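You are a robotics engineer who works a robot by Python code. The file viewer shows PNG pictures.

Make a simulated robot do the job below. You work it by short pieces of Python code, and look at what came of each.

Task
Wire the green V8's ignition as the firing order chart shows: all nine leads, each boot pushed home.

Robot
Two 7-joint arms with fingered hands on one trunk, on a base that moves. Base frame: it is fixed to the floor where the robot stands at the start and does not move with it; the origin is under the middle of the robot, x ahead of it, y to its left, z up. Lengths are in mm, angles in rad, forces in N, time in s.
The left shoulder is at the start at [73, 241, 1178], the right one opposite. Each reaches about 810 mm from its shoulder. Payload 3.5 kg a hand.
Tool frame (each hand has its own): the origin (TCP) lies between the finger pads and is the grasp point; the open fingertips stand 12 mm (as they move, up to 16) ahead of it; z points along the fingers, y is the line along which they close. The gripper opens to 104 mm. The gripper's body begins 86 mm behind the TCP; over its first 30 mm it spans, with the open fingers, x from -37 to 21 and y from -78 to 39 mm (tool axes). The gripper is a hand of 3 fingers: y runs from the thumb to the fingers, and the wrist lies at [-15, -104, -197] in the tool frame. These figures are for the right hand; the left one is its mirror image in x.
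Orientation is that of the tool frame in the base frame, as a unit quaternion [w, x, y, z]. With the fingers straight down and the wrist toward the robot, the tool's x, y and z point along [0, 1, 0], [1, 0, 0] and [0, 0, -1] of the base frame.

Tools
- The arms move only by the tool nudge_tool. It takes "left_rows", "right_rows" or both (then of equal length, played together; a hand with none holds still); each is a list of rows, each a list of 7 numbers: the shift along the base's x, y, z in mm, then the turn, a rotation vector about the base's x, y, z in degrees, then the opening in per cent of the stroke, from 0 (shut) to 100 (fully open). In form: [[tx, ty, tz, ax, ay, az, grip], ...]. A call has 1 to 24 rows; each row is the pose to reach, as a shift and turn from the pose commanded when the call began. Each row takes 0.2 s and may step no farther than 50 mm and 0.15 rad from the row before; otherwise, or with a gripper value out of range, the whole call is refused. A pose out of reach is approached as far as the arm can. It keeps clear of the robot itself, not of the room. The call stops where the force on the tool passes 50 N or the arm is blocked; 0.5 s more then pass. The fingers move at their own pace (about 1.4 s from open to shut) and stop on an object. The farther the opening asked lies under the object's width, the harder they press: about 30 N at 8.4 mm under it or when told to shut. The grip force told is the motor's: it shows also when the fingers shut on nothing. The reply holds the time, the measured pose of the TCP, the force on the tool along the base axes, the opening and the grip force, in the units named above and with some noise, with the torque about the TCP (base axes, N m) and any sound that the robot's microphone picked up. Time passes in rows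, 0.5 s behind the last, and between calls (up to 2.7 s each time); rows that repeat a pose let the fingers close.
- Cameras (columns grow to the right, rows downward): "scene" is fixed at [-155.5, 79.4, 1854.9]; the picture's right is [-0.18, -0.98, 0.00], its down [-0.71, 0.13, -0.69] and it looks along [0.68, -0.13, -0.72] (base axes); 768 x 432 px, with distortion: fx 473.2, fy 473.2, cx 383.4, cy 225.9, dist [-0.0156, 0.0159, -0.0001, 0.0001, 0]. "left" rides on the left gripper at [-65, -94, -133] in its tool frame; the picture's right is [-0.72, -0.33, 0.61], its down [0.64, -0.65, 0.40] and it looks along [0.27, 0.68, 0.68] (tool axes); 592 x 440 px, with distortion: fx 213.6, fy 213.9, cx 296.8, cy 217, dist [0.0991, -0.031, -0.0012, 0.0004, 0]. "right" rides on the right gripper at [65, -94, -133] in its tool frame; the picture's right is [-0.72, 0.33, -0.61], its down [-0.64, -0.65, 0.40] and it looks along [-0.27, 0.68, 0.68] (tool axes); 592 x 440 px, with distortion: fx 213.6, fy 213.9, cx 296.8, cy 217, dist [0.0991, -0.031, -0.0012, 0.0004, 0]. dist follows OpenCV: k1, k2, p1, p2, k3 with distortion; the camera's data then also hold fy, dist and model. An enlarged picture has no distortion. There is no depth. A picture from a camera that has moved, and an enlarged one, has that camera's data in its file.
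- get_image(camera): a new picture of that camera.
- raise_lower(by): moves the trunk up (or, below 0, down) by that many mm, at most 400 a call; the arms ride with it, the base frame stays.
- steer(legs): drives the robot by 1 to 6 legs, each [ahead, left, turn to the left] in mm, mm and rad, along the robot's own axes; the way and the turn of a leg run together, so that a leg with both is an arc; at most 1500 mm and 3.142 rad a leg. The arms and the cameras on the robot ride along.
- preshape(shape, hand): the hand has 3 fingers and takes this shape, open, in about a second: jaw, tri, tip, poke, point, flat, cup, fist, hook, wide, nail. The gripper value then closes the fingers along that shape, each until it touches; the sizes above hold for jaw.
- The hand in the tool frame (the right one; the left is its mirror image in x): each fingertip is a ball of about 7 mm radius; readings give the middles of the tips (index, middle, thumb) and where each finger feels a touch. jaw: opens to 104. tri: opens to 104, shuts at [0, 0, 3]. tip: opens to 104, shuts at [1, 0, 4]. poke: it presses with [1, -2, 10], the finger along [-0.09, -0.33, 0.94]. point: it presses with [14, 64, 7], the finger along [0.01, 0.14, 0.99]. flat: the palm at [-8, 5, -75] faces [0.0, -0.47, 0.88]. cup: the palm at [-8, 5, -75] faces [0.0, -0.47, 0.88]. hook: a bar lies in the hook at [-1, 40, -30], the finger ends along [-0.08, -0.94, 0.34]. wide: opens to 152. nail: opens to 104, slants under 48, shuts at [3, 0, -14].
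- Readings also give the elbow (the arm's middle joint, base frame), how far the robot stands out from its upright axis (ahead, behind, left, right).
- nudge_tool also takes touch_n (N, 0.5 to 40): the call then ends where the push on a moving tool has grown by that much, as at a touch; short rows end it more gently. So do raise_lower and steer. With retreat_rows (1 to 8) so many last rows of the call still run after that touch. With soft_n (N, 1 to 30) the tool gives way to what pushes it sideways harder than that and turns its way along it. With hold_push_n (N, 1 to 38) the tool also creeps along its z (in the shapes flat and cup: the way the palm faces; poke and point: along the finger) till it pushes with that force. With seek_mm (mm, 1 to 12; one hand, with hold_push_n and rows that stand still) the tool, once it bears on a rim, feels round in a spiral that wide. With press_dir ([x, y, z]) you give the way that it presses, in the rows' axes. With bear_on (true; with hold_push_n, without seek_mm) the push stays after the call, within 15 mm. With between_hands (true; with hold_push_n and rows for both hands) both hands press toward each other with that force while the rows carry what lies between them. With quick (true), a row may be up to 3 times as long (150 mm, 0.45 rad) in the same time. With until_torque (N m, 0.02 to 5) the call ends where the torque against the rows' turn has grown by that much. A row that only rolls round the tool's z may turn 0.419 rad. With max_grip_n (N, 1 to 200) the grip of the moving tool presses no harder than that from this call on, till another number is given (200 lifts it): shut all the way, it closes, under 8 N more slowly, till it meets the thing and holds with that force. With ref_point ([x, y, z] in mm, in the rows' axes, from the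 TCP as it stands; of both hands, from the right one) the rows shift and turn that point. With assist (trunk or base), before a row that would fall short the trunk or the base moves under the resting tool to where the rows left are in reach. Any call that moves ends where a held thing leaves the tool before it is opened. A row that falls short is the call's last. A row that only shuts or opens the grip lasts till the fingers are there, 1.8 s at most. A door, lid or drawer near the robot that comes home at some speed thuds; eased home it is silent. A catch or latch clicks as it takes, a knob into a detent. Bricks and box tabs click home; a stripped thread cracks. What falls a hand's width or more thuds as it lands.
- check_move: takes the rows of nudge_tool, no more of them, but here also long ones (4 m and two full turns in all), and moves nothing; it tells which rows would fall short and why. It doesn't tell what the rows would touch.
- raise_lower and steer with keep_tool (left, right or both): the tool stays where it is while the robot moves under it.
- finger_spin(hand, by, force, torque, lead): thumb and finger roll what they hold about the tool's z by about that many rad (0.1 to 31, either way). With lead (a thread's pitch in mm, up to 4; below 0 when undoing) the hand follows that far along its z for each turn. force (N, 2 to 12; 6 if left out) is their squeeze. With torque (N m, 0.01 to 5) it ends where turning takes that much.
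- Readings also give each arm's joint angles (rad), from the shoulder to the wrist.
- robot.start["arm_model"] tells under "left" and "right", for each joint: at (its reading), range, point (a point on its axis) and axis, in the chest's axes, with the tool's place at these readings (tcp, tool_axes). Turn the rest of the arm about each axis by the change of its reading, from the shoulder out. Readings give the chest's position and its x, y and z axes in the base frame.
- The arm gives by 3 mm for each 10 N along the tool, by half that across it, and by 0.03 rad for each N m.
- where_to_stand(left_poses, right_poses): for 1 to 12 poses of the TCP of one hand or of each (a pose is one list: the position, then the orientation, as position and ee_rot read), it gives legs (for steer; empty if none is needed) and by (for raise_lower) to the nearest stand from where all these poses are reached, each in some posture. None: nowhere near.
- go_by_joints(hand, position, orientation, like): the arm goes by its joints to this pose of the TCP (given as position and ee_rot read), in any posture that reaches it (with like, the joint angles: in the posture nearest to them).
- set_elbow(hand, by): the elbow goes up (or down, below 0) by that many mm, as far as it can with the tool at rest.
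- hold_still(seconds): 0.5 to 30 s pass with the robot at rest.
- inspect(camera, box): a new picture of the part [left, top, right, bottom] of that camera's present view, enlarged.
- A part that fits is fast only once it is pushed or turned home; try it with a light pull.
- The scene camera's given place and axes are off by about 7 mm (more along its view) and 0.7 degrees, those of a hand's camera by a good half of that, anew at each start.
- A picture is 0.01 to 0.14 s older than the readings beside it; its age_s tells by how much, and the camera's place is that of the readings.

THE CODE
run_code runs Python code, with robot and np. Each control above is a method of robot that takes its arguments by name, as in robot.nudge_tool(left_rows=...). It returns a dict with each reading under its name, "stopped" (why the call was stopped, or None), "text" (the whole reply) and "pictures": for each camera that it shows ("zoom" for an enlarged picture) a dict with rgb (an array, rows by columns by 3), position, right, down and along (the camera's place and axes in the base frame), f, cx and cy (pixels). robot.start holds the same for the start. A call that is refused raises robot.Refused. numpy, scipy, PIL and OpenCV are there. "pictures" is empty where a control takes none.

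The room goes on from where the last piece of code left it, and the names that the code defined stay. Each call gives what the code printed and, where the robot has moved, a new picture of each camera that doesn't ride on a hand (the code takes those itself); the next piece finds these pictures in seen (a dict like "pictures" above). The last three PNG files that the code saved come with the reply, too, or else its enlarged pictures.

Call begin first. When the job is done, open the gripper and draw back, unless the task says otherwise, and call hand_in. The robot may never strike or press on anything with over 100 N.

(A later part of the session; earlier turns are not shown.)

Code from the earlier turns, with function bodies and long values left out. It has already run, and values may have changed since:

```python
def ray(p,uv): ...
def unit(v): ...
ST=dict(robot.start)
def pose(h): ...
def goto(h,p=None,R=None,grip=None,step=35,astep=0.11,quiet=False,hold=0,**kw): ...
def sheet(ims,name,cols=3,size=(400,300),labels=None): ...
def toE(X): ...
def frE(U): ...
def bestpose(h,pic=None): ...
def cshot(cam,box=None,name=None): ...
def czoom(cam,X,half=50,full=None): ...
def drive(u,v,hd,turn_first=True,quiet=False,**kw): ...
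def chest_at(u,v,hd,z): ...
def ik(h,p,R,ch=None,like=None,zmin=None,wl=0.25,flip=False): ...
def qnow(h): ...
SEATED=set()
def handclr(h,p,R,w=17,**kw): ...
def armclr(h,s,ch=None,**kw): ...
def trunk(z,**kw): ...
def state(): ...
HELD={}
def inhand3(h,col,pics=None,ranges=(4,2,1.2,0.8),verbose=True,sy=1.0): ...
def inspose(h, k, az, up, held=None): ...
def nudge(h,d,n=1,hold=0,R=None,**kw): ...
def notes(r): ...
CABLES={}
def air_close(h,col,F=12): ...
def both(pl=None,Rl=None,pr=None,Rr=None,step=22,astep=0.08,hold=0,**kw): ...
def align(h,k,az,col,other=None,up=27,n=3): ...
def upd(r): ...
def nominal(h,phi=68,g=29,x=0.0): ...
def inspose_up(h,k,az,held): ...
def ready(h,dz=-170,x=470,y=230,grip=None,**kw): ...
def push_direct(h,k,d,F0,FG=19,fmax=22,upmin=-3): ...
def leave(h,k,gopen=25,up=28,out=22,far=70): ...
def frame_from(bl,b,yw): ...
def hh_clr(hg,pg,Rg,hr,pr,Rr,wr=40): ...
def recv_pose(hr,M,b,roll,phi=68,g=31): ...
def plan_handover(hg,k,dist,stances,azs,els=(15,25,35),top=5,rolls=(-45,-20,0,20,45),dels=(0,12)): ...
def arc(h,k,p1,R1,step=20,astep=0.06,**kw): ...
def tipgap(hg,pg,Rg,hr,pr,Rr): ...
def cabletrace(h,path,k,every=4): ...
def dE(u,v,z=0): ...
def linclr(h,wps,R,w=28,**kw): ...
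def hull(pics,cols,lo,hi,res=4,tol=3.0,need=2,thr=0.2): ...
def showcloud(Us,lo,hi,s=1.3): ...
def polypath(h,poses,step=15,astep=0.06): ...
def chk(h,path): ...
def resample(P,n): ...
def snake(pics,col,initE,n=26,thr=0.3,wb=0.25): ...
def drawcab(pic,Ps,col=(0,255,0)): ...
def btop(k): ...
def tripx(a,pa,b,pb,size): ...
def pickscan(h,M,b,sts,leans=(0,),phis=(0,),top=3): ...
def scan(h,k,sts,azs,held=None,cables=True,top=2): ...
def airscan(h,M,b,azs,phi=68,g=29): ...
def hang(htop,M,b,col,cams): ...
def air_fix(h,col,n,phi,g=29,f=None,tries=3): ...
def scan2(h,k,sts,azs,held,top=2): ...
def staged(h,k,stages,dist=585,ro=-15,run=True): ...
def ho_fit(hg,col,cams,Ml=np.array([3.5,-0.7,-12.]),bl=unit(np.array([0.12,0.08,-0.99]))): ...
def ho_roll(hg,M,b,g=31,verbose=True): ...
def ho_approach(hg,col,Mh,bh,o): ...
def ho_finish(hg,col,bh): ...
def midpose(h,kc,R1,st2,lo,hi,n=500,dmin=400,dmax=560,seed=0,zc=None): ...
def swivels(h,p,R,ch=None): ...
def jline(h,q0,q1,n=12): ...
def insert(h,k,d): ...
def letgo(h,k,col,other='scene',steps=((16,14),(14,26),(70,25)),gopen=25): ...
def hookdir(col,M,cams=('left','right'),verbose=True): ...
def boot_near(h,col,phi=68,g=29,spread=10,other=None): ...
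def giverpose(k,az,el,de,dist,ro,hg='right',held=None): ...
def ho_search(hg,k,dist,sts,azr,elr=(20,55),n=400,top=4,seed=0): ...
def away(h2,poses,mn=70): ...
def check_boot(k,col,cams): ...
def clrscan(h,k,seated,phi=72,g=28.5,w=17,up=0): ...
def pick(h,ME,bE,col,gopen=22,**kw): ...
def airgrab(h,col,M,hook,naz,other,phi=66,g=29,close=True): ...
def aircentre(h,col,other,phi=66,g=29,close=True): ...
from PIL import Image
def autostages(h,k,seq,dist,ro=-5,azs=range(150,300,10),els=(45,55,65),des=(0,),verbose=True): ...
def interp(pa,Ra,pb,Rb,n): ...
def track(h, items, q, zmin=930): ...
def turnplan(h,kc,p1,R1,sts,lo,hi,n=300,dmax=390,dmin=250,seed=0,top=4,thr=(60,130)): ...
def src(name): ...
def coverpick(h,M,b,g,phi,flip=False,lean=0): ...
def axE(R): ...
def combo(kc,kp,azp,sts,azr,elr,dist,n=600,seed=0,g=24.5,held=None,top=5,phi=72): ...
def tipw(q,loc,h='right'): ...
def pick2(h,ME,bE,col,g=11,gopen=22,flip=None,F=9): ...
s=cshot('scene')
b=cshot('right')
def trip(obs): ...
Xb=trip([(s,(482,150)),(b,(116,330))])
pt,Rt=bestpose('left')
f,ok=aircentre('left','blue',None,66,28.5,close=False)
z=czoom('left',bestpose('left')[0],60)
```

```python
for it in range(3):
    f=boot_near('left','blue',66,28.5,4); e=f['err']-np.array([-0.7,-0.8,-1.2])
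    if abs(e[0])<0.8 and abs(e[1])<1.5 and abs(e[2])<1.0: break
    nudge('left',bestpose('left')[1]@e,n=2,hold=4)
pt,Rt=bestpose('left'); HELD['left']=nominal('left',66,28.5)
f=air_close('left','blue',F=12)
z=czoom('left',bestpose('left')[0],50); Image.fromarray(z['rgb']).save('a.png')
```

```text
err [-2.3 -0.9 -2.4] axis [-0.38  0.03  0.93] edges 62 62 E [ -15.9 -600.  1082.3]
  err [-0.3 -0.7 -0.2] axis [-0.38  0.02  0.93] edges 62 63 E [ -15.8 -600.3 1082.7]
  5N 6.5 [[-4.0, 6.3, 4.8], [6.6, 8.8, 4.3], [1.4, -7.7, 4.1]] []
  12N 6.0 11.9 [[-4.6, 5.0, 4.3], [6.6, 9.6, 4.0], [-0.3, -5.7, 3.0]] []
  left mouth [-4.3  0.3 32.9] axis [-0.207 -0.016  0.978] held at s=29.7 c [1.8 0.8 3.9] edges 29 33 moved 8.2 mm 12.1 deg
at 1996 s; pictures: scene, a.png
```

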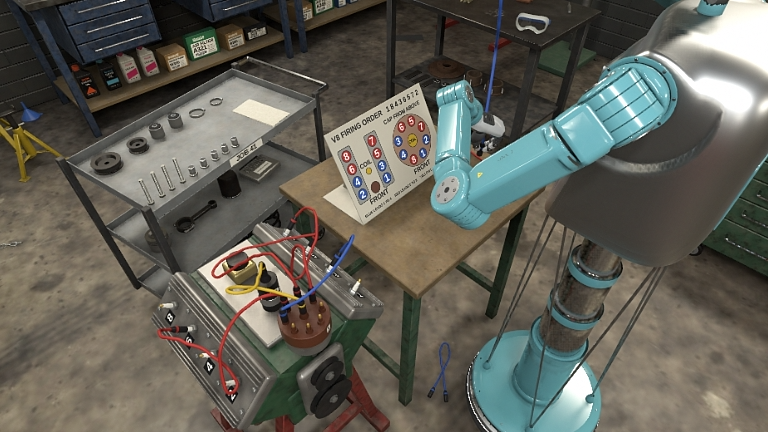

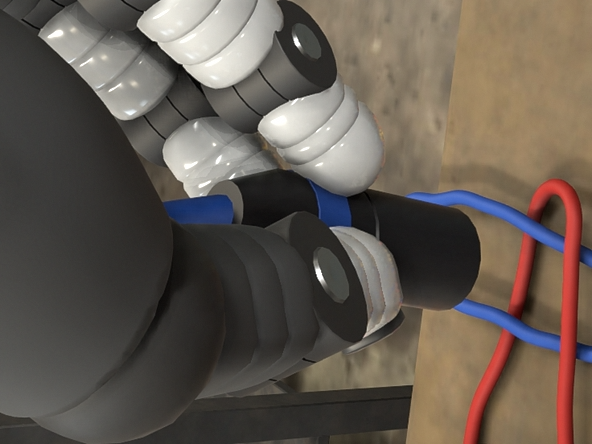

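```python
def gripq(h):
    t=ST[h+'_touch']
    if t is None or any(x is None for x in t): return None
    t=np.array(t,float); A=np.c_[2*t[:,0],2*t[:,1],np.ones(3)]; c=np.linalg.solve(A,t[:,0]**2+t[:,1]**2)
    return round(float(ST[h+'_grip_width']),1), np.round(c[:2],1).tolist(), round(float(t[1,1]-t[0,1]),1)
def regrab(h,col,target,g=28.5,F=12,gopen=34):
    goto(h,grip=gopen,quiet=True,hold=8)
    for it in range(4):
        f=boot_near(h,col,66,g,4); e=f['err']-np.array(target)
        if f['n']<40: print('poor'); return None
        if abs(e[0])<0.5 and abs(e[1])<1.2 and abs(e[2])<1.0: break
        nudge(h,bestpose(h)[1]@e,n=2,hold=5)
    HELD[h]=nominal(h,66,g)
    r=goto(h,grip=22,quiet=True); r=goto(h,grip=0,max_grip_n=5,quiet=True,hold=3); print('  5N',gripq(h),ST[h+'_touch'])
    r=nudge(h,[0,0,0],hold=4,max_grip_n=F); print('  %dN'%F,gripq(h),ST[h+'_touch'])
    return inhand3(h,col,ranges=(6,3,2,1.2,0.8))
f=regrab('left','blue',(-1.6,-0.3,-1.8))
z=czoom('left',bestpose('left')[0],50); Image.fromarray(z['rgb']).save('a.png')
```

```text
err [ 0.9 -2.   1.7] axis [-0.39  0.01  0.92] edges 62 63 E [ -13.7 -600.8 1081.7]
  err [-2.1 -1.6 -3.7] axis [-0.37  0.03  0.93] edges 62 62 E [ -13.4 -599.2 1083.3]
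  err [-1.7 -0.8 -3. ] axis [-0.38  0.03  0.93] edges 62 62 E [ -13.8 -599.3 1083.8]
  err [-1.9  0.6 -1.4] axis [-0.38  0.03  0.93] edges 63 63 E [ -13.7 -599.6 1083.1]
  5N (10.5, [1.8, 0.2], 1.9) [[-5.0, 5.0, 5.0], [6.8, 6.9, 1.8], [-0.3, -7.9, 3.4]]
  12N (8.7, [2.7, -0.3], 3.0) [[-4.3, 3.8, 4.7], [6.6, 6.8, 3.7], [0.7, -8.1, 3.3]]
  left mouth [-6.5 -2.  33.1] axis [-0.262 -0.02   0.965] held at s=30.3 c [ 1.5 -1.4  3.9] edges 34 38 moved 6.7 mm 8.9 deg
at 2008 s; pictures: scene, a.png
```

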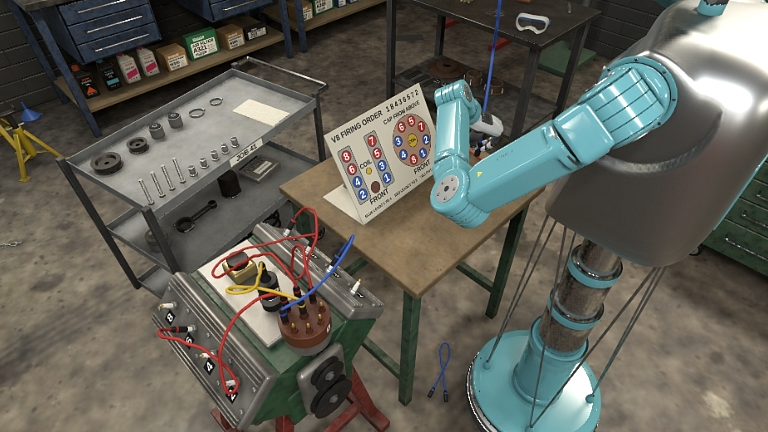

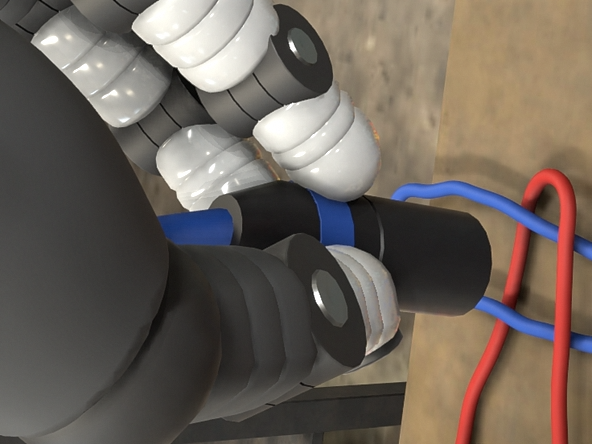

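```python
for g_ in (26,29):
    print(g_); clrscan('left','c4',SEATED,phi=74,g=g_)
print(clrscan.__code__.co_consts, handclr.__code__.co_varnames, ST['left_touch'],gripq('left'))
```

```text
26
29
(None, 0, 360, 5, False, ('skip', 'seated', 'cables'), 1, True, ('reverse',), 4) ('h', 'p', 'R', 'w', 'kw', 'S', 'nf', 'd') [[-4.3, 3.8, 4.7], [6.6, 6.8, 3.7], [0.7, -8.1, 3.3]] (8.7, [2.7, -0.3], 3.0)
at 2008 s; pictures: none, as the robot has not moved
```

```python
for kk,seat in (('c4',SEATED),('c8',SEATED|{'c4'}),('c2',SEATED|{'c4','c8'}),('c1',SEATED|{'c4','c8','c2'})):
    for g_ in (23,26,29):
        print(kk,g_,[(float(a),int(b)) for a,b in clrscan('left',kk,seat,phi=74,g=g_)])
```

```text
c4 23 [(5.8, 220), (3.5, 130), (3.1, 60), (2.2, 250)]
c4 26 [(7.2, 225), (4.4, 250), (4.4, 130), (3.9, 60)]
c4 29 [(7.9, 230), (4.6, 130), (4.3, 60), (-2.5, 310)]
c8 23 [(5.8, 265), (3.6, 175), (3.2, 105), (2.2, 295)]
c8 26 [(7.2, 270), (4.4, 175), (4.3, 295), (4.0, 105)]
c8 29 [(7.9, 275), (4.6, 175), (4.4, 105), (-2.5, 355)]
c2 23 [(8.1, 275), (3.6, 130), (-1.0, 200), (-4.3, 85)]
c2 26 [(8.7, 275), (4.4, 130), (-0.6, 200), (-3.4, 85)]
c2 29 [(9.6, 275), (4.6, 130), (0.2, 200), (-2.5, 85)]
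c1 23 [(3.6, 220), (-0.9, 155), (-4.3, 40), (-4.7, 0)]
c1 26 [(4.4, 220), (-0.6, 155), (-3.4, 40), (-4.4, 0)]
c1 29 [(4.6, 220), (0.2, 155), (-2.5, 40), (-3.6, 0)]
at 2008 s; pictures: none, as the robot has not moved
```

```python
f=regrab('left','blue',(-2.3,0.0,-2.0),g=26)
z=czoom('left',bestpose('left')[0],50); Image.fromarray(z['rgb']).save('a.png')
print(ST['right_grip_width'],ST['right_touch'])
```

```text
err [-1.   0.7  2.6] axis [-0.38  0.02  0.93] edges 63 63 E [ -11.8 -601.1 1082.2]
  err [-2.6 -0.6 -2.4] axis [-0.37  0.03  0.93] edges 62 62 E [ -11.9 -600.  1083.1]
  5N (10.8, [-0.2, 1.4], -1.0) [[-5.5, 8.1, 4.6], [6.2, 7.1, 2.8], [-0.7, -7.1, 3.3]]
  12N (10.1, [0.6, 1.3], 0.1) [[-5.5, 6.9, 4.1], [6.6, 7.0, 2.0], [0.5, -6.9, 3.5]]
  left mouth [-9.8 -0.1 27.6] axis [-0.301 -0.008  0.954] held at s=26.3 c [-1.9  0.1  2.5] edges 41 42 moved 1.0 mm 6.5 deg
10.6 [[0.9, 5.7, 4.3], None, [-0.9, -9.3, 2.6]]
at 2016 s; pictures: scene, a.png
```

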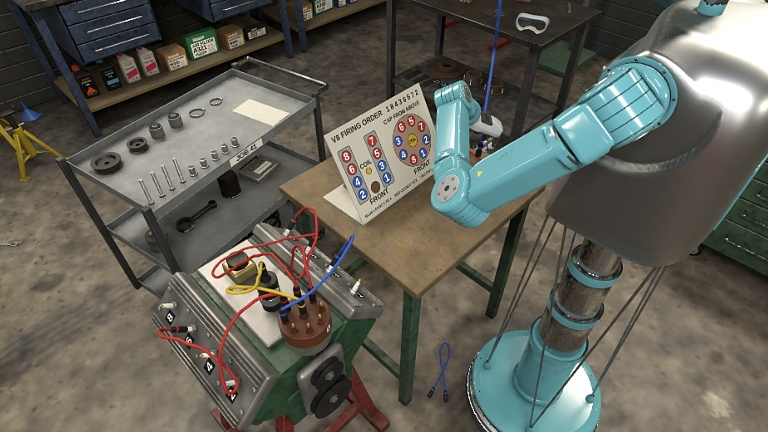

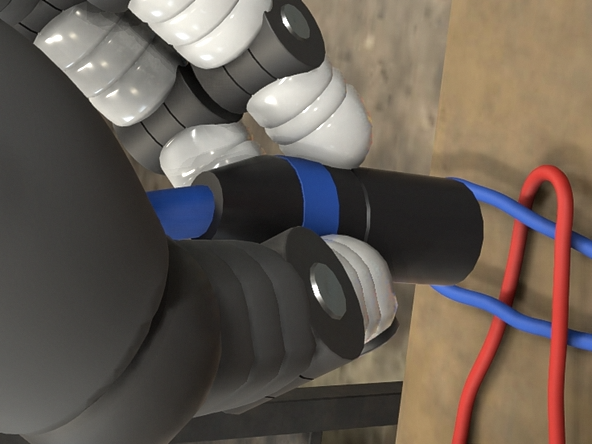

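```python
k='c4'; az=225
p1,R1=inspose('left',k,az,36); print(toE(p1),axE(R1), handclr('left',p1,R1))
sts=[(u,v,hd,z) for (u,v) in ((-20,530),(-150,530),(-300,520),(-420,420),(-430,250),(-430,100),(-430,-50),(-430,-200)) for hd in (-100,-80,-60,-40,-20,0) for z in (1400,)]
res=[]
for st in sts:
    ch=chest_at(*st); s=ik('left',p1,R1,ch,zmin=1000); 
    if s is None or s['score']<0.3: continue
    res.append((round(float(s['score']),2),st,np.round(s['q'],1).tolist(),round(float(armclr('left',s,ch)))))
res.sort(key=lambda x:-x[0])
for r_ in res[:14]: print(r_)
print(axE(pose('left')[1]),axE(pose('right')[1]))
```

```text
[ -15.614   39.09  1017.517] [[0.68, -0.67, 0.3], [-0.71, -0.71, 0.01], [0.21, -0.22, -0.95]] (np.float64(11.100395449849767), np.float64(68.64465290367353))
(0.45, (-150, 530, -100, 1400), [0.4, 0.7, -0.7, 1.9, 0.4, -1.1, 0.1], 115)
(0.45, (-300, 520, -100, 1400), [-0.0, 0.7, -0.0, 1.9, 0.7, -1.1, -0.5], 115)
(0.45, (-300, 520, -80, 1400), [0.7, 0.7, -0.9, 1.6, 0.9, -0.9, -0.3], 115)
(0.45, (-420, 420, -100, 1400), [-0.6, 0.7, 0.5, 2.0, 1.1, -0.9, -0.8], 115)
(0.45, (-420, 420, -80, 1400), [0.1, 0.7, -0.1, 1.8, 1.0, -1.1, -0.9], 115)
(0.45, (-420, 420, -60, 1400), [0.9, 0.7, -1.2, 1.4, 1.3, -0.8, -0.8], 115)
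(0.45, (-430, 250, -60, 1400), [0.0, 0.7, -0.2, 2.0, 1.1, -1.2, -1.0], 115)
(0.45, (-430, 250, -40, 1400), [0.8, 0.7, -1.1, 1.6, 1.4, -0.9, -1.0], 115)
(0.45, (-430, 100, -40, 1400), [0.1, 0.7, -0.2, 2.0, 1.2, -1.3, -1.3], 115)
(0.45, (-430, 100, -20, 1400), [0.8, 0.6, -1.2, 1.7, 1.5, -1.0, -1.4], 115)
(0.45, (-430, -50, -40, 1400), [-0.4, 0.7, 0.4, 2.1, 1.4, -1.5, -1.7], 115)
(0.45, (-430, -50, -20, 1400), [0.2, 0.7, -0.3, 1.8, 1.4, -1.5, -1.7], 115)
(0.45, (-430, -200, 0, 1400), [0.7, 0.7, -0.8, 1.4, 1.7, -1.6, -2.1], 115)
(0.44, (-20, 530, -100, 1400), [0.8, 0.5, -1.2, 1.8, 0.3, -1.2, 0.5], 115)
[[0.72, -0.56, 0.4], [-0.61, -0.79, 0.01], [0.31, -0.25, -0.91]] [[-0.96, -0.27, -0.0], [-0.26, 0.93, 0.26], [-0.07, 0.25, -0.97]]
at 2016 s; pictures: none, as the robot has not moved
```

```python
drive(-450,-600,0,turn_first=False)
drive(-450,-20,0,turn_first=False)
state(); print(gripq('left'),ST['right_touch'])
pl,Rl=pose('left'); pr,Rr=pose('right')
p1,R1=inspose('left',k,az,60)
dp=p1-pl; print(dp)
zc=1400
for u in (-450,-410):
  for v in (-60,0):
    ch=chest_at(u,v,0,zc)
    print(u,v,[None if s is None else (round(float(s['score']),2),np.round(s['q'],1).tolist()) for s in (ik('left',inspose('left',k,az,0)[0],R1,ch,like=qnow('left'),wl=0.02),ik('right',pr+dp+[0,0,-70],Rr,ch,like=qnow('right'),wl=0.02))])
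a=cshot('left'); b=cshot('right'); Image.fromarray(np.hstack([a['rgb'],b['rgb']])).save('a.png')
```

```text
stance [-447.847 -599.551    0.175] stop None t 2017.6 [('left_touch', [[-5.6, 7.0, 2.8], [6.8, 7.4, 2.3], [-0.2, -6.6, 2.8]]), ('right_touch', [[1.0, 6.3, 4.6], None, [0.6, -8.5, 3.5]])]
stance [-445.982  -11.821    0.118] stop None t 2021.4 [('left_touch', [[-6.2, 6.9, 3.7], [5.6, 6.5, 2.5], [0.1, -6.7, 3.1]]), ('right_touch', [[0.8, 5.4, 4.4], None, [0.2, -9.3, 2.4]])]
t 2021 stance [-446.  -12.    0.] chest z 1467.7
  L E [ -71.4   20.3 1111. ] F [-0.3, -0.1, -0.4] w 10.1 gf 12.3 q [ 0.61  0.46 -0.84  1.77  1.33 -1.32 -1.49]
  R E [  -3.3  -39.2 1561.2] F [0.1, 0.2, -0.4] w 10.7 gf 8.0 q [ 1.78  0.19 -0.81  0.92  2.03 -1.77 -0.77]
(10.1, [-0.5, 1.3], -0.4) [[0.8, 5.4, 4.4], None, [0.2, -9.3, 2.4]]
[ 35.82   46.653 -69.483]
-450 -60 [(0.43, [0.9, 0.5, -1.2, 1.2, 1.7, -1.3, -2.0]), (-0.04, [1.8, -0.1, -1.2, 0.4, 2.2, -1.7, -1.2])]
-450 0 [(0.42, [0.9, 0.3, -1.2, 1.2, 1.7, -1.3, -1.9]), (0.24, [1.8, 0.1, -1.1, 0.6, 2.2, -1.7, -1.1])]
-410 -60 [(0.44, [0.8, 0.6, -1.2, 1.4, 1.7, -1.2, -1.8]), (0.42, [1.7, 0.1, -1.1, 0.9, 2.1, -1.5, -0.9])]
-410 0 [(0.43, [0.8, 0.4, -1.2, 1.4, 1.6, -1.2, -1.7]), (0.43, [1.8, 0.3, -1.2, 1.0, 2.3, -1.5, -0.9])]
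at 2022 s; pictures: scene, a.png
```

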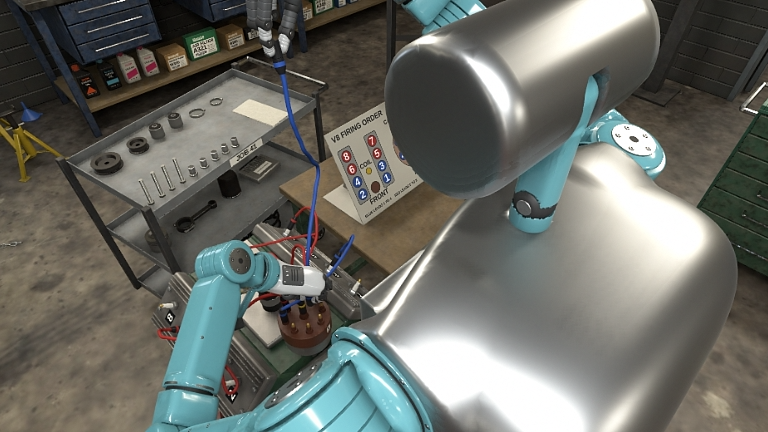

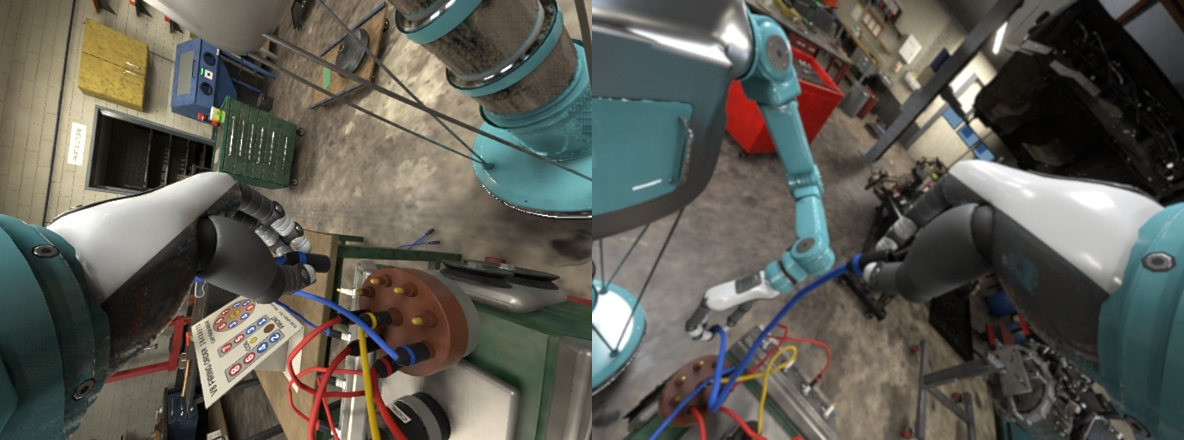

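```python
drive(-403,-5,0,turn_first=False)
trunk(1425)
state()
pl,Rl=pose('left'); pr,Rr=pose('right')
p1,R1=inspose('left',k,az,62)
r=both(p1,R1,pr+(p1-pl)+[0,0,-15],Rr,step=10,astep=0.04,hold=1); print(notes(r))
f=inhand3('left','blue')
pl,Rl=pose('left'); pr,Rr=pose('right')
p1,R1=inspose('left',k,az,36)
r=both(p1,R1,pr+(p1-pl)+[0,0,-15],Rr,step=8,astep=0.04,hold=1); print(notes(r))
f,d,ok=align('left',k,az,'blue','scene')
print(ok,d); state()
```

```text
stance [-408.834   -8.325    0.061] stop None t 2023.1 [('left_touch', [[-6.0, 7.0, 5.4], [6.3, 7.5, 3.2], [0.5, -7.0, 2.7]]), ('right_touch', [[1.3, 5.4, 4.0], None, [-0.7, -9.0, 2.9]])]
  * left_touch [[-6.9, 6.1, 5.3], [6.0, 7.4, 3.2], [0.3, -7.0, 3.3]]
  * right_touch [[1.3, 5.9, 4.4], None, [0.0, -8.6, 3.1]]
t 2024 stance [-409.   -8.    0.] chest z 1423.0
  L E [ -29.4   26.8 1068.9] F [0.6, 0.5, -0.3] w 8.1 gf 12.1 q [ 0.65  0.49 -0.89  1.79  1.35 -1.28 -1.47]
  R E [  38.   -32.7 1520.3] F [0.0, 0.3, -0.3] w 10.7 gf 8.4 q [ 1.68  0.03 -0.38  0.93  1.64 -1.98 -0.7 ]
[]
  left mouth [-8.7  0.6 29. ] axis [-0.282  0.008  0.959] held at s=27.3 c [-1.   0.4  2.7] edges 38 39 moved 1.9 mm 1.5 deg
[]
  register ['c8', 'c4'] [-0.01  0.09 -0.02]
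  register ['c4', 'c2', 'c1'] [0.18 0.16 0.15]
  left mouth [-9.   0.6 29.6] axis [-0.285 -0.019  0.958] held at s=27.3 c [-1.2  1.1  3.5] edges 77 82 moved 0.7 mm 1.6 deg
  lateral [ 0.7 -0.4  0. ] up 34.3 tilt 1.4
  register ['c8', 'c4'] [ 0.01 -0.25 -0.14]
  register ['c2', 'c1'] [0.18 0.11 0.13]
  left mouth [-9.1  0.6 29.6] axis [-0.288 -0.019  0.957] held at s=27.9 c [-1.1  1.2  2.9] edges 74 82 moved 0.2 mm 0.2 deg
  lateral [1.2 0.8 0. ] up 27.3 tilt 1.4
  register ['c8', 'c4'] [ 0.32 -0.25  0.03]
  register ['c2', 'c1'] [0.2  0.15 0.15]
  left mouth [-9.3  0.1 28.8] axis [-0.283 -0.015  0.959] held at s=27.0 c [-1.6  0.5  2.8] edges 75 80 moved 1.0 mm 0.4 deg
  lateral [-1.1 -1.   0. ] up 27.9 tilt 1.2
False [ 0.316 -0.247  0.026]
t 2030 stance [-409.   -8.    0.] chest z 1425.2
  L E [ -15.8   39.8 1010.7] F [0.1, -0.5, 0.3] w 9.8 gf 11.9 q [ 0.7   0.39 -0.96  1.45  1.41 -1.37 -1.72]
  R E [  51.8  -19.6 1438.1] F [0.2, -0.3, -0.8] w 10.7 gf 8.0 q [ 1.56  0.21 -0.76  1.11  1.9  -1.7  -0.78]
at 2030 s; pictures: scene, 3316_zoom.png, 3318_zoom.png, 3320_zoom.png
```

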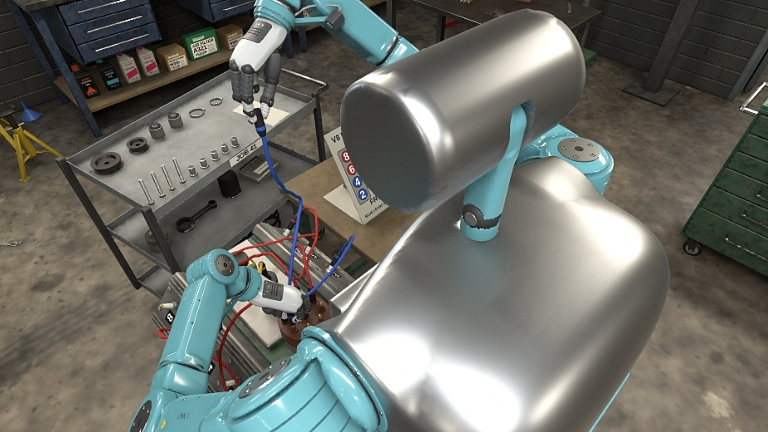

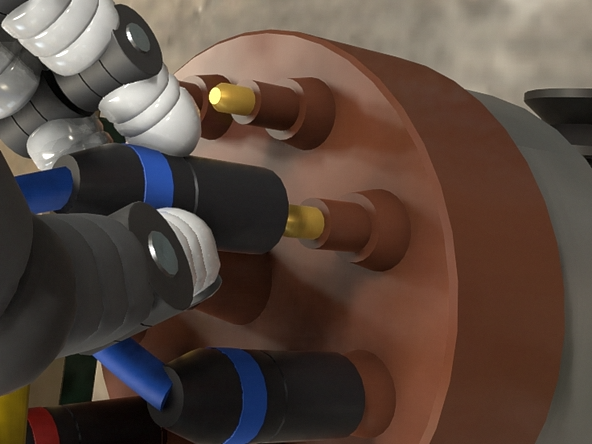

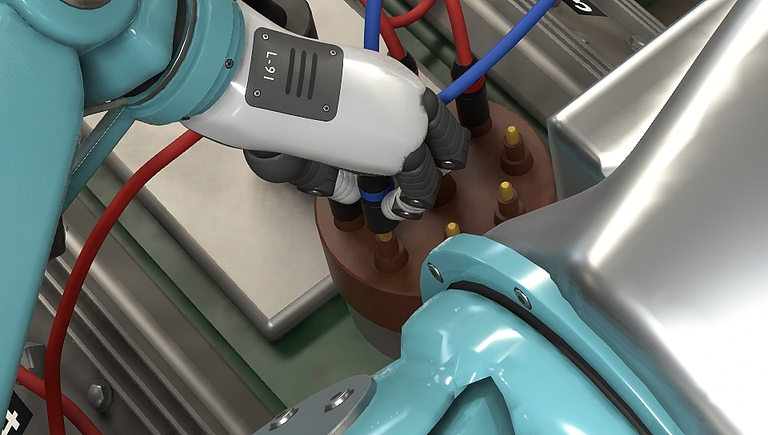

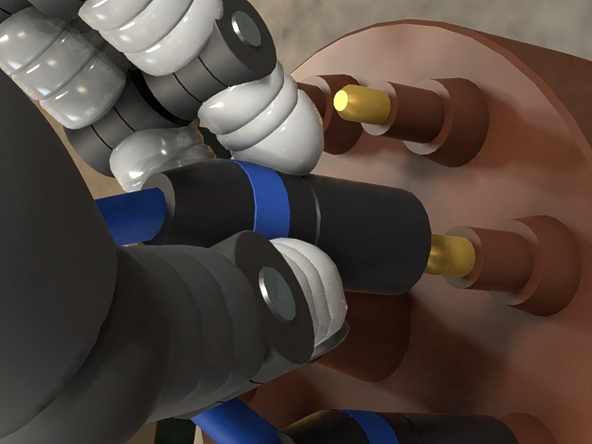

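```python
f,d,ok=align('left',k,az,'blue','scene',n=2)
pl,Rl=pose('left'); pr,Rr=pose('right'); goto('right',pr+[0,0,-15],Rr,quiet=True)
snap,up,F0=insert('left',k,d)
```

```text
register ['c8'] [-0.25  0.26 -0.39]
  register ['c2', 'c1'] [0.2  0.12 0.15]
  left mouth [-9.1  0.5 29.4] axis [-0.288 -0.02   0.957] held at s=27.4 c [-1.2  1.   3.2] edges 77 83 moved 0.8 mm 0.4 deg
  lateral [ 0.1 -0.3  0. ] up 25.7 tilt 1.4
  up 12.8 lat [-0.9  0.5  0. ] Fax -0.1 Flat [0.2 0.1 0. ] w 10.8  []
  up 9.7 lat [-1.   0.8  0. ] Fax 1.6 Flat [0.2 0.2 0. ] w 9.5  []
  up 8.3 lat [-1.5  0.5  0. ] Fax 5.6 Flat [0.1 0.1 0. ] w 10.2  []
  up 5.6 lat [-0.3  0.5  0. ] Fax 6.2 Flat [-0.1  0.5  0. ] w 10.3  []
  grip 9.8 18.9 [[-5.8, 7.5, 4.5], [6.7, 6.5, 2.1], [0.4, -6.7, 3.0]]
  up 3.5 lat [0.8 1.1 0. ] Fax 11.8 Flat [-0.9  1.   0. ] w 9.8  []
  up 2.0 lat [0.8 0.6 0. ] Fax 15.5 Flat [-1.6  1.3  0. ] w 9.8  []
  HEARD snap
  up -1.8 lat [-0.3  1.3  0. ] Fax 14.9 Flat [-2.4  1.9  0. ] w 9.6  [('heard', 'snap')]
   [[-5.3, 6.8, 3.8], [6.3, 7.1, 2.7], [1.4, -6.7, 2.6]] 19.3
snap True
t 2041 stance [-409.   -8.    0.] chest z 1426.4
  L E [-15.6  41.4 982.5] F [2.1, 0.2, 1.2] w 8.9 gf 19.4 q [ 0.68  0.37 -0.97  1.38  1.4  -1.33 -1.78]
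  R E [  50.7  -19.7 1424.6] F [0.2, -0.2, -1.0] w 10.7 gf 8.0 q [ 1.52  0.23 -0.76  1.15  1.89 -1.68 -0.78]
at 2041 s; pictures: scene, a.png
```

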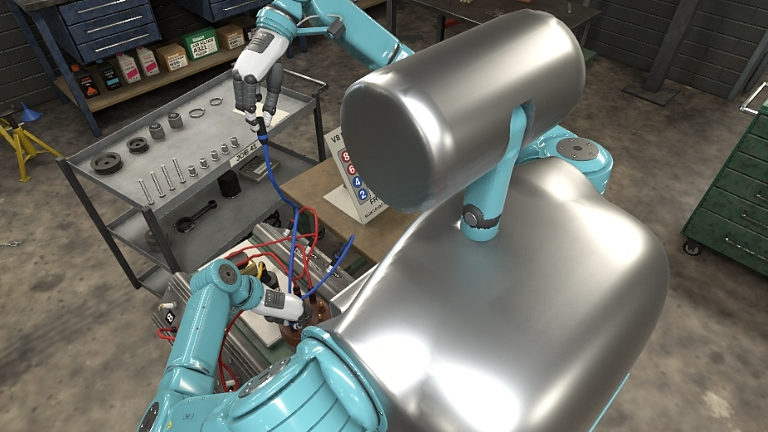

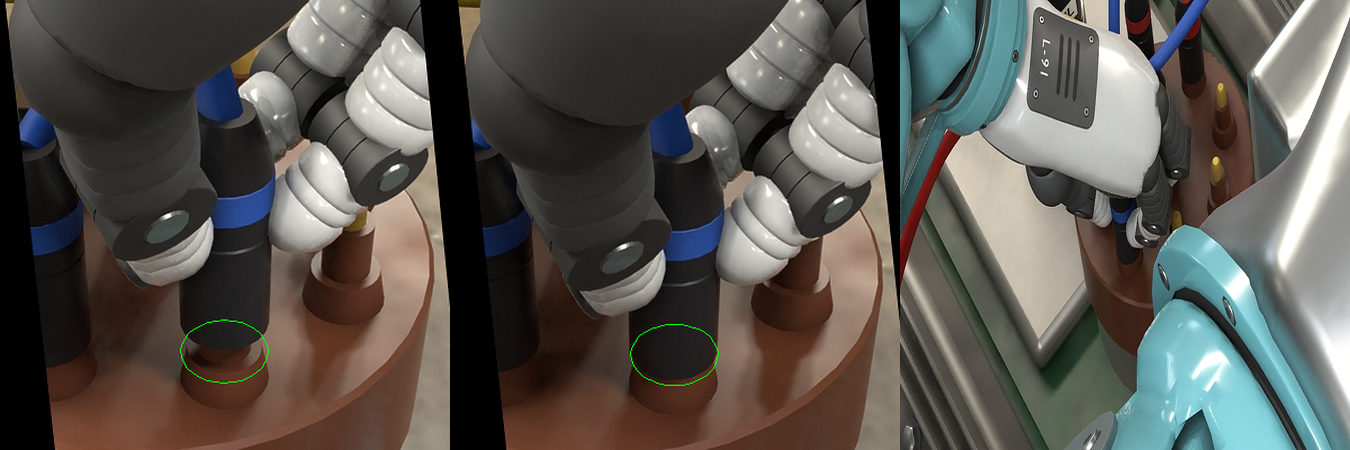

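```python
r=letgo('left',k,'blue','scene',gopen=22)
print(SEATED); state()
pl,Rl=pose('left')
r=goto('left',pl+dE(-30,70,90),Rl,quiet=True,grip=46)
a=cshot('left'); b=cshot('right'); s=cshot('scene')
z1=czoom('scene',frE([100,170,900]),half=75)
sheet([Image.fromarray(z1['rgb']),Image.fromarray(b['rgb'])],'a.png',cols=2,size=(800,560))
print(np.round([toE(x) for x in CABLES['6'][::2]]))
```

```text
standing: up -0.3 tilt [0.5 0.6 0. ] edges 92 103
  way out [[9.0, 45.0], [23.0, 67.0], [53.0, 101.0]]
  [] [0.3, -0.4, 0.4]   [] [0.2, 0.0, 0.2]   [] [-0.5, -0.4, 0.2] 
{'p7', 'c5', 'c3', 'coil', 'p5', 'c7', 'p6', 'cc', 'c4', 'p3', 'c6'}
t 2046 stance [-409.   -8.    0.] chest z 1426.6
  L E [ -62.9   87.6 1081.7] F [-0.5, -0.4, 0.2] w 24.0 gf 0.0 q [ 0.66  0.62 -0.87  1.86  1.5  -1.46 -1.52]
  R E [  50.3  -19.4 1424.7] F [0.0, 0.0, -0.3] w 10.7 gf 8.4 q [ 1.52  0.23 -0.76  1.15  1.89 -1.68 -0.78]
[[  40.   16.  997.]
 [  42.   42. 1027.]
 [  42.   78. 1041.]
 [  44.  117. 1034.]
 [  43.  154. 1011.]
 [  34.  184.  980.]
 [  26.  200.  945.]
 [  25.  208.  914.]
 [  64.  198.  915.]
 [ 105.  218.  939.]
 [ 152.  245.  944.]
 [ 195.  262.  929.]
 [ 228.  259.  906.]
 [ 242.  240.  879.]]
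at 2047 s; pictures: scene, a.png
```

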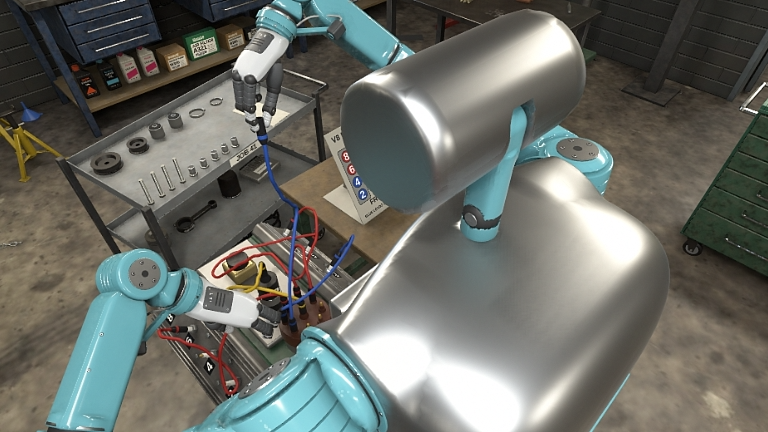

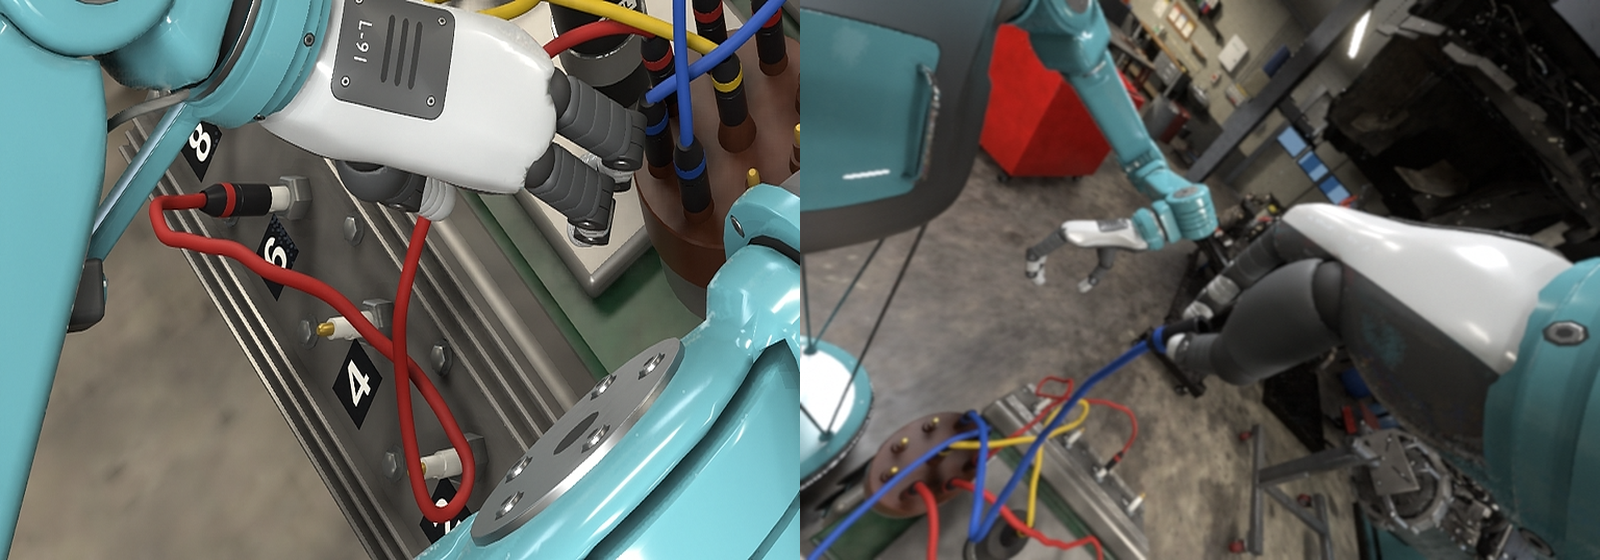

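```python
hl=nominal('left',70,24)
sts=[(u,v,hd,z) for u in (0,100,200,300,400) for v in (620,720,830) for hd in (-160,-140,-120,-100,-80) for z in (1240,1300)]+[(-420,v,hd,z) for v in (100,250,400,550) for hd in (-60,-40,-20,0) for z in (1240,1300)]
chs=[chest_at(*st) for st in sts]
for a_ in range(0,360,15):
    p0_,R0_=inspose('left','p4',a_,0,hl); p1_,R1_=inspose('left','p4',a_,45,hl)
    best=[]
    for st,ch in zip(sts,chs):
        s=ik('left',p0_,R0_,ch,zmin=880)
        if s and s['score']>0.35 and s['q'][1]<1.3: best.append((round(float(s['score']),2),st,np.round(s['q'],1).tolist()))
    best.sort(key=lambda x:-x[0])
    cd=R1_.T@unit(frE(btop('c4'))-p1_)
    print(a_,'x',np.round(axE(R0_)[0],1),'y',np.round(axE(R0_)[1],1),'clr',np.round(handclr('left',p0_,R0_,17,skip='p4')),np.round(handclr('left',p1_,R1_,17)),np.round(handclr('left',p0_,R0_,17,skip='p4',cables=False)),'cap',np.round(cd,1),len(best),best[0][1] if best else '')
```

```text
0 x [-0.   0.9 -0.4] y [1. 0. 0.] clr [ -2. -17.] [-10.  16.] [35. 69.] cap [-0.8 -0.6 -0. ] 29 (-420, 100, -40, 1240)
15 x [-0.2  0.9 -0.4] y [ 1.   0.2 -0.2] clr [ -0. -18.] [-6. 15.] [35. 62.] cap [-0.7 -0.8  0. ] 34 (-420, 100, -40, 1240)
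30 x [-0.5  0.8 -0.3] y [ 0.9  0.4 -0.4] clr [ -7. -18.] [ 1. 17.] [35. 55.] cap [-0.5 -0.9  0.1] 62 (-420, 100, -40, 1240)
45 x [-0.7  0.7 -0.2] y [ 0.7  0.5 -0.5] clr [ -9. -18.] [ 2. 20.] [35. 50.] cap [-0.2 -1.   0.2] 81 (-420, 100, -40, 1240)
60 x [-0.8  0.6 -0.1] y [ 0.5  0.6 -0.6] clr [ -7. -16.] [-5. 24.] [35. 49.] cap [ 0.  -1.   0.3] 87 (0, 620, -100, 1300)
75 x [-0.9  0.4  0.1] y [ 0.3  0.7 -0.7] clr [ -6. -15.] [-9. 27.] [35. 52.] cap [ 0.2 -0.9  0.3] 93 (0, 620, -100, 1300)
90 x [-0.9  0.2  0.2] y [ 0.   0.7 -0.7] clr [ -4. -12.] [-11.  30.] [35. 56.] cap [ 0.5 -0.8  0.4] 96 (0, 620, -100, 1300)
105 x [-0.9  0.1  0.4] y [-0.3  0.7 -0.7] clr [ -4. -10.] [-11.  33.] [35. 55.] cap [ 0.6 -0.6  0.5] 97 (0, 620, -100, 1300)
120 x [-0.8 -0.1  0.6] y [-0.5  0.6 -0.6] clr [-0. -3.] [-8. 37.] [35. 52.] cap [ 0.8 -0.4  0.5] 98 (0, 620, -100, 1300)
135 x [-0.7 -0.2  0.7] y [-0.7  0.5 -0.5] clr [7. 3.] [-2. 42.] [35. 49.] cap [ 0.8 -0.2  0.5] 101 (0, 620, -100, 1300)
150 x [-0.5 -0.3  0.8] y [-0.9  0.4 -0.4] clr [16.  8.] [ 6. 48.] [35. 48.] cap [0.8 0.1 0.6] 99 (0, 620, -100, 1300)
165 x [-0.2 -0.4  0.9] y [-1.   0.2 -0.2] clr [26. 15.] [16. 52.] [35. 50.] cap [0.8 0.3 0.5] 94 (0, 620, -100, 1300)
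180 x [ 0.  -0.4  0.9] y [-1.  0. -0.] clr [35. 25.] [25. 55.] [35. 56.] cap [0.7 0.6 0.5] 91 (0, 620, -100, 1300)
195 x [ 0.2 -0.4  0.9] y [-1.  -0.2  0.2] clr [35. 35.] [32. 55.] [35. 67.] cap [0.5 0.7 0.4] 86 (0, 620, -120, 1300)
210 x [ 0.5 -0.3  0.8] y [-0.9 -0.4  0.4] clr [33. 32.] [23. 51.] [35. 79.] cap [0.3 0.9 0.4] 77 (0, 620, -120, 1300)
225 x [ 0.7 -0.2  0.7] y [-0.7 -0.5  0.5] clr [24. 26.] [14. 47.] [35. 87.] cap [0.1 1.  0.3] 72 (0, 720, -120, 1240)
240 x [ 0.8 -0.1  0.6] y [-0.5 -0.6  0.6] clr [16. 19.] [ 5. 43.] [35. 86.] cap [-0.2  1.   0.2] 61 (0, 720, -140, 1300)
255 x [0.9 0.1 0.4] y [-0.3 -0.7  0.7] clr [ 9. 12.] [-3. 38.] [35. 88.] cap [-0.4  0.9  0.1] 60 (0, 720, -140, 1300)
270 x [0.9 0.2 0.2] y [-0.  -0.7  0.7] clr [3. 6.] [-7. 34.] [35. 92.] cap [-0.6  0.8  0. ] 61 (0, 830, -140, 1240)
285 x [0.9 0.4 0.1] y [ 0.3 -0.7  0.7] clr [-2.  1.] [-10.  31.] [35. 96.] cap [-0.8  0.6 -0. ] 58 (0, 830, -140, 1240)
300 x [ 0.8  0.6 -0.1] y [ 0.5 -0.6  0.6] clr [-8. -6.] [-9. 26.] [35. 92.] cap [-0.9  0.4 -0.1] 49 (-420, 100, -40, 1240)
315 x [ 0.7  0.7 -0.2] y [ 0.7 -0.5  0.5] clr [ -9. -13.] [-10.  22.] [35. 86.] cap [-1.   0.2 -0.1] 42 (-420, 100, -40, 1240)
330 x [ 0.5  0.8 -0.3] y [ 0.9 -0.4  0.4] clr [ -8. -17.] [-11.  19.] [35. 80.] cap [-1.  -0.1 -0.1] 37 (-420, 100, -40, 1240)
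345 x [ 0.2  0.9 -0.4] y [ 1.  -0.2  0.2] clr [ -5. -17.] [-11.  17.] [35. 74.] cap [-0.9 -0.3 -0.1] 30 (-420, 100, -40, 1240)
at 2047 s; pictures: none, as the robot has not moved
```

```python
sts=[(u,v,hd,z) for u in (-50,50,150,250,350) for v in (620,700,780,850) for hd in (-170,-155,-140,-125,-110) for z in (1250,1300,1350)]
out=combo('c4','p4',198,sts,(70,150),(15,55),440,n=5000,top=10)
f=ho_fit('right','blue',('right',),np.array([-5.,-1,-7.]),unit(np.array([-0.3,0.05,-0.95])))
```

```text
203 stances reach the plug
0.31 (150, 700, -140, 1250) [121.  30.  -9. -47.  30.   5. 148. 103.  41.] [ 0.7  0.3 -0.5  1.9  1.3 -0.5  0.3] [ 0.6  0.5 -0.5  1.9  1.9 -0.3  0.1] [-214.  362. 1214.]
0.31 (50, 780, -125, 1300) [129.  22.  -6. -50.  30.   6. 141. 102. 102.] [ 0.4  0.3 -0.4  1.7  2.  -0.4 -0.5] [ 0.5  0.1 -0.2  1.4  1.9 -0.9 -0.3] [-269.  355. 1159.]
0.29 (50, 700, -140, 1350) [132.  31.  -4. -47.  30.   5. 151. 113. 106.] [ 0.7  0.2 -0.7  1.6  1.9 -0.5 -0.3] [ 0.1  0.1  0.   1.8  2.  -0.7 -0.3] [-264.  318. 1224.]
0.29 (-50, 780, -110, 1250) [124.  26.  -2.   5.  10.   9. 155. 107. 107.] [ 0.6  0.7 -0.5  2.1  1.8 -0.4 -0.7] [ 0.7  0.1 -0.2  1.6  1.8 -1.2  0.5] [-234.  362. 1192.]
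0.29 (150, 700, -140, 1250) [121.  30.  -9. -47. -30.   6. 159. 162. 108.] [ 0.7  0.3 -0.5  1.9  1.3 -0.5  0.3] [ 1.   0.7 -0.7  1.8  1.9 -0.9  1.4] [-214.  362. 1214.]
0.29 (350, 780, -140, 1250) [110.  18.  -3. -47.  30.   6. 146.  67.  66.] [ 0.7  0.2 -0.3  1.4  2.1 -0.5 -0.6] [ 1.   0.1 -0.5  0.8  2.3 -0.9 -0.6] [-160.  427. 1135.]
0.29 (50, 700, -110, 1250) [136.  25. -12.  23.  30.   8. 137. 128.  83.] [ 0.7  0.5 -0.   1.4  2.4 -1.5 -1.5] [ 0.9  0.1 -0.9  1.5  2.  -0.3 -0.1] [-301.  309. 1187.]
0.29 (-50, 780, -110, 1250) [124.  26.  -2.   5. -10.  15. 159. 122. 115.] [ 0.6  0.7 -0.5  2.1  1.8 -0.4 -0.7] [ 0.8  0.2 -0.3  1.5  1.8 -1.3  0.8] [-234.  362. 1192.]
0.29 (50, 780, -125, 1250) [105.  30.  -8.  32.  30.  11. 155.  85.  85.] [ 1.1  0.6 -1.   2.2  1.2 -0.3 -0.3] [ 0.5  0.4 -0.1  1.8  2.3 -1.1  0.1] [-113.  401. 1220.]
0.29 (-50, 850, -125, 1250) [138.  40.  -7. -46.  30.   5. 155. 129. 122.] [ 1.4  0.1 -0.9  1.2  1.6 -0.4  0.2] [ 0.8  0.3 -0.   1.4  2.1 -0.8  0. ] [-267.  261. 1276.]
  held [-4.9  3.2 -3.2] [-0.25  0.19 -0.95] E [  54.9  -15.7 1428. ] [0.26 0.01 0.97] edges 32 35
at 2047 s; pictures: 3365_zoom.png
```

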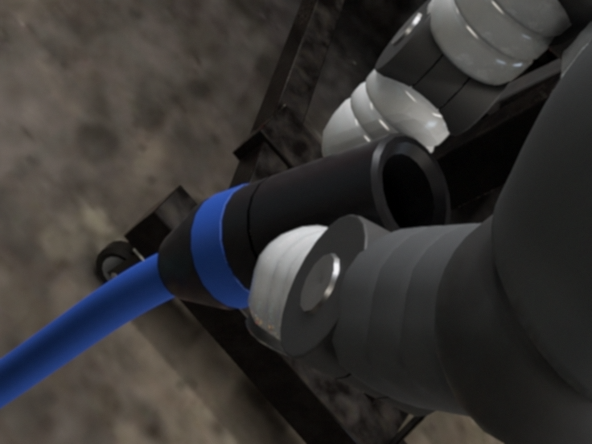

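```python
HELD['right']=(np.array([0.,0.3,-6.]),unit(np.array([0.08,0.05,-0.99])))
pr,Rr=pose('right'); A=frE(btop('c4'))
CABLES['up']=np.array([A,A+[0,0,60],frE([90,-30,1180]),pr-[0,0,60]])
ready('left',dz=-70,x=440,y=340,grip=46)
CABLES.pop('up'); state()
seq=[(-460,130,-20),(-470,380,-48),(-380,600,-72),(-180,730,-98),(20,780,-120)]
stages=autostages('right','c4',seq,435,ro=0,azs=range(100,300,8),els=(40,50,60,68))
print(stages)
out=combo('c4','p4',198,[(20,780,-120,1260),(20,780,-120,1300)],(105,135),(20,45),440,n=500,top=5,held=HELD['right'])
```

```text
t 2052 stance [-409.   -8.    0.] chest z 1424.3
  L E [  30.1  331.1 1356.5] F [0.0, 0.0, -0.1] w 46.3 gf 0.0 q [ 0.72  1.41 -0.28  2.09  1.52 -1.11  0.18]
  R E [  50.6  -19.5 1424.5] F [-0.1, -0.2, 0.1] w 10.7 gf 7.8 q [ 1.52  0.22 -0.76  1.15  1.89 -1.68 -0.78]
(-460, 130, -20) [(np.float64(0.4323879052424931), 260, 68, 0, [0.45, 0.45, 0.44]), (np.float64(0.4212950655503228), 252, 68, 0, [0.42, 0.45, 0.45]), (np.float64(0.3956986080215812), 252, 50, 0, [0.4, 0.45, 0.43])]
(-470, 380, -48) [(np.float64(0.3199509795535393), 220, 68, 0, [0.37, 0.45, 0.33]), (np.float64(0.2051809578447093), 212, 68, 0, [0.22, 0.45, 0.44]), (np.float64(0.19843753574228062), 220, 60, 0, [0.21, 0.45, 0.42])]
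(-380, 600, -72) [(np.float64(0.40338877412232227), 172, 68, 0, [0.45, 0.44, 0.43]), (np.float64(0.3903513718562524), 164, 68, 0, [0.43, 0.44, 0.43]), (np.float64(0.37485215569773883), 156, 68, 0, [0.42, 0.44, 0.43])]
(-180, 730, -98) [(np.float64(0.41606711805655494), 156, 50, 0, [0.45, 0.45, 0.44]), (np.float64(0.40311526742647996), 148, 60, 0, [0.44, 0.44, 0.43]), (np.float64(0.3984756062934417), 140, 60, 0, [0.44, 0.44, 0.43])]
(20, 780, -120) [(np.float64(0.41543448419444295), 132, 40, 0, [0.45, 0.45, 0.44]), (np.float64(0.41022141307620813), 132, 50, 0, [0.44, 0.44, 0.43]), (np.float64(0.4067406450821777), 124, 50, 0, [0.44, 0.44, 0.43])]
[(260, 68, 0, (-460, 130, -20)), (220, 68, 0, (-470, 380, -48)), (172, 68, 0, (-380, 600, -72)), (156, 50, 0, (-180, 730, -98)), (132, 40, 0, (20, 780, -120))]
2 stances reach the plug
0.30 (20, 780, -120, 1260) [123.  28. -10. -19. -10.   9. 152. 146. 117.] [ 0.5  0.4 -0.5  2.1  1.3 -0.3 -0.2] [ 0.9  0.4 -0.5  1.6  1.8 -1.1  0.8] [-226.  360. 1203.]
0.30 (20, 780, -120, 1300) [115.  34. -11.   6.  10.  10. 154. 126. 125.] [ 0.6  0.4 -0.7  2.1  1.2 -0.3 -0.4] [ 0.7  0.3 -0.2  1.6  1.9 -1.2  0.4] [-170.  365. 1242.]
0.30 (20, 780, -120, 1260) [128.  32.  -9. -13.  10.   5. 152. 131. 117.] [ 0.8  0.5 -0.6  1.8  1.9 -0.3 -0.6] [ 0.8  0.3 -0.3  1.6  1.8 -0.9  0.5] [-245.  328. 1229.]
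0.30 (20, 780, -120, 1300) [124.  37. -11.  -9.  10.   6. 155. 133. 129.] [ 0.8  0.5 -0.7  1.9  1.5 -0.3 -0.4] [ 0.7  0.2 -0.2  1.5  1.9 -1.   0.4] [-212.  327. 1259.]
0.30 (20, 780, -120, 1300) [115.  34. -11.   6. -10.  14. 157. 147. 141.] [ 0.6  0.4 -0.7  2.1  1.2 -0.3 -0.4] [ 0.8  0.3 -0.2  1.5  1.8 -1.4  0.8] [-170.  365. 1242.]
at 2052 s; pictures: scene
```

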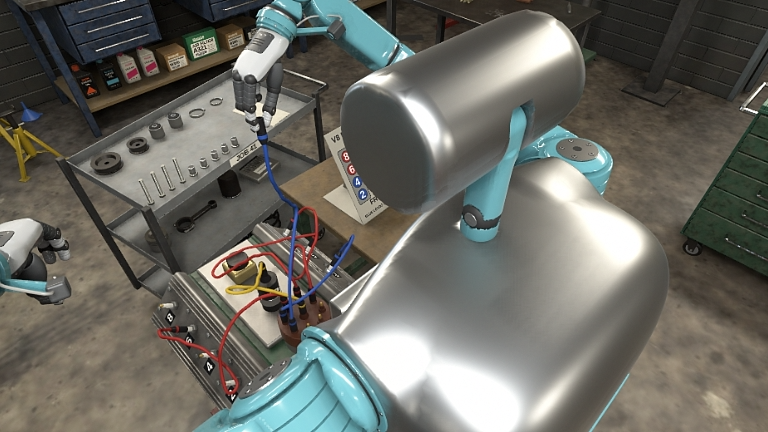

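```python
print(staged('right','c4',stages,dist=435,ro=0,run=True))
state()
a=cshot('right'); b=cshot('left'); Image.fromarray(np.hstack([b['rgb'],a['rgb']])).save('a.png')
```

```text
260 68 [ -45. -118. 1396.] 0.45 0.44
220 68 [-140.  -63. 1396.] 0.37 0.33
172 68 [-175.   63. 1396.] 0.45 0.43
156 50 [-268.  152. 1327.] 0.45 0.44
132 40 [-236.  284. 1274.] 0.45 0.44
stance [-456.512  132.765  -20.222] stop None t 2060.8 [('right_touch', [[0.9, 6.0, 4.3], None, [0.0, -8.9, 3.3]])]
  w 10.4 [0.2, 0.9, -0.4]
stance [-474.754  380.909  -47.609] stop None t 2073.2 [('right_touch', [[1.0, 6.5, 4.1], None, [0.0, -8.8, 2.8]])]
  w 10.6 [0.5, -0.5, 0.2]
stance [-378.513  598.126  -71.846] stop None t 2085.7 [('right_touch', [[0.4, 6.2, 4.6], None, [0.0, -8.6, 3.7]])]
  w 10.6 [-0.5, -0.1, -0.3]
stance [-179.34   732.555  -98.603] stop None t 2097.7 [('right_touch', [[1.3, 4.9, 3.9], None, [1.4, -9.7, 3.9]])]
  w 8.7 [-0.3, 0.0, -0.8]
stance [  16.031  781.266 -119.745] stop None t 2107.7 [('right_touch', [[1.1, 6.5, 4.1], None, [0.4, -10.7, 4.4]])]
  w 8.8 [0.2, -0.4, -0.2]
True
t 2108 stance [  16.  781. -120.] chest z 1431.1
  L E [  93.9  234.6 1356.9] F [0.2, -0.1, -0.2] w 46.3 gf 0.0 q [ 0.7   1.42 -0.28  2.09  1.53 -1.09  0.17]
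  R E [-234.2  283.4 1273.6] F [0.2, -0.4, -0.2] w 8.8 gf 8.2 q [ 0.88  0.26 -0.64  1.23  1.98 -0.86 -1.15]
at 2108 s; pictures: scene, a.png
```

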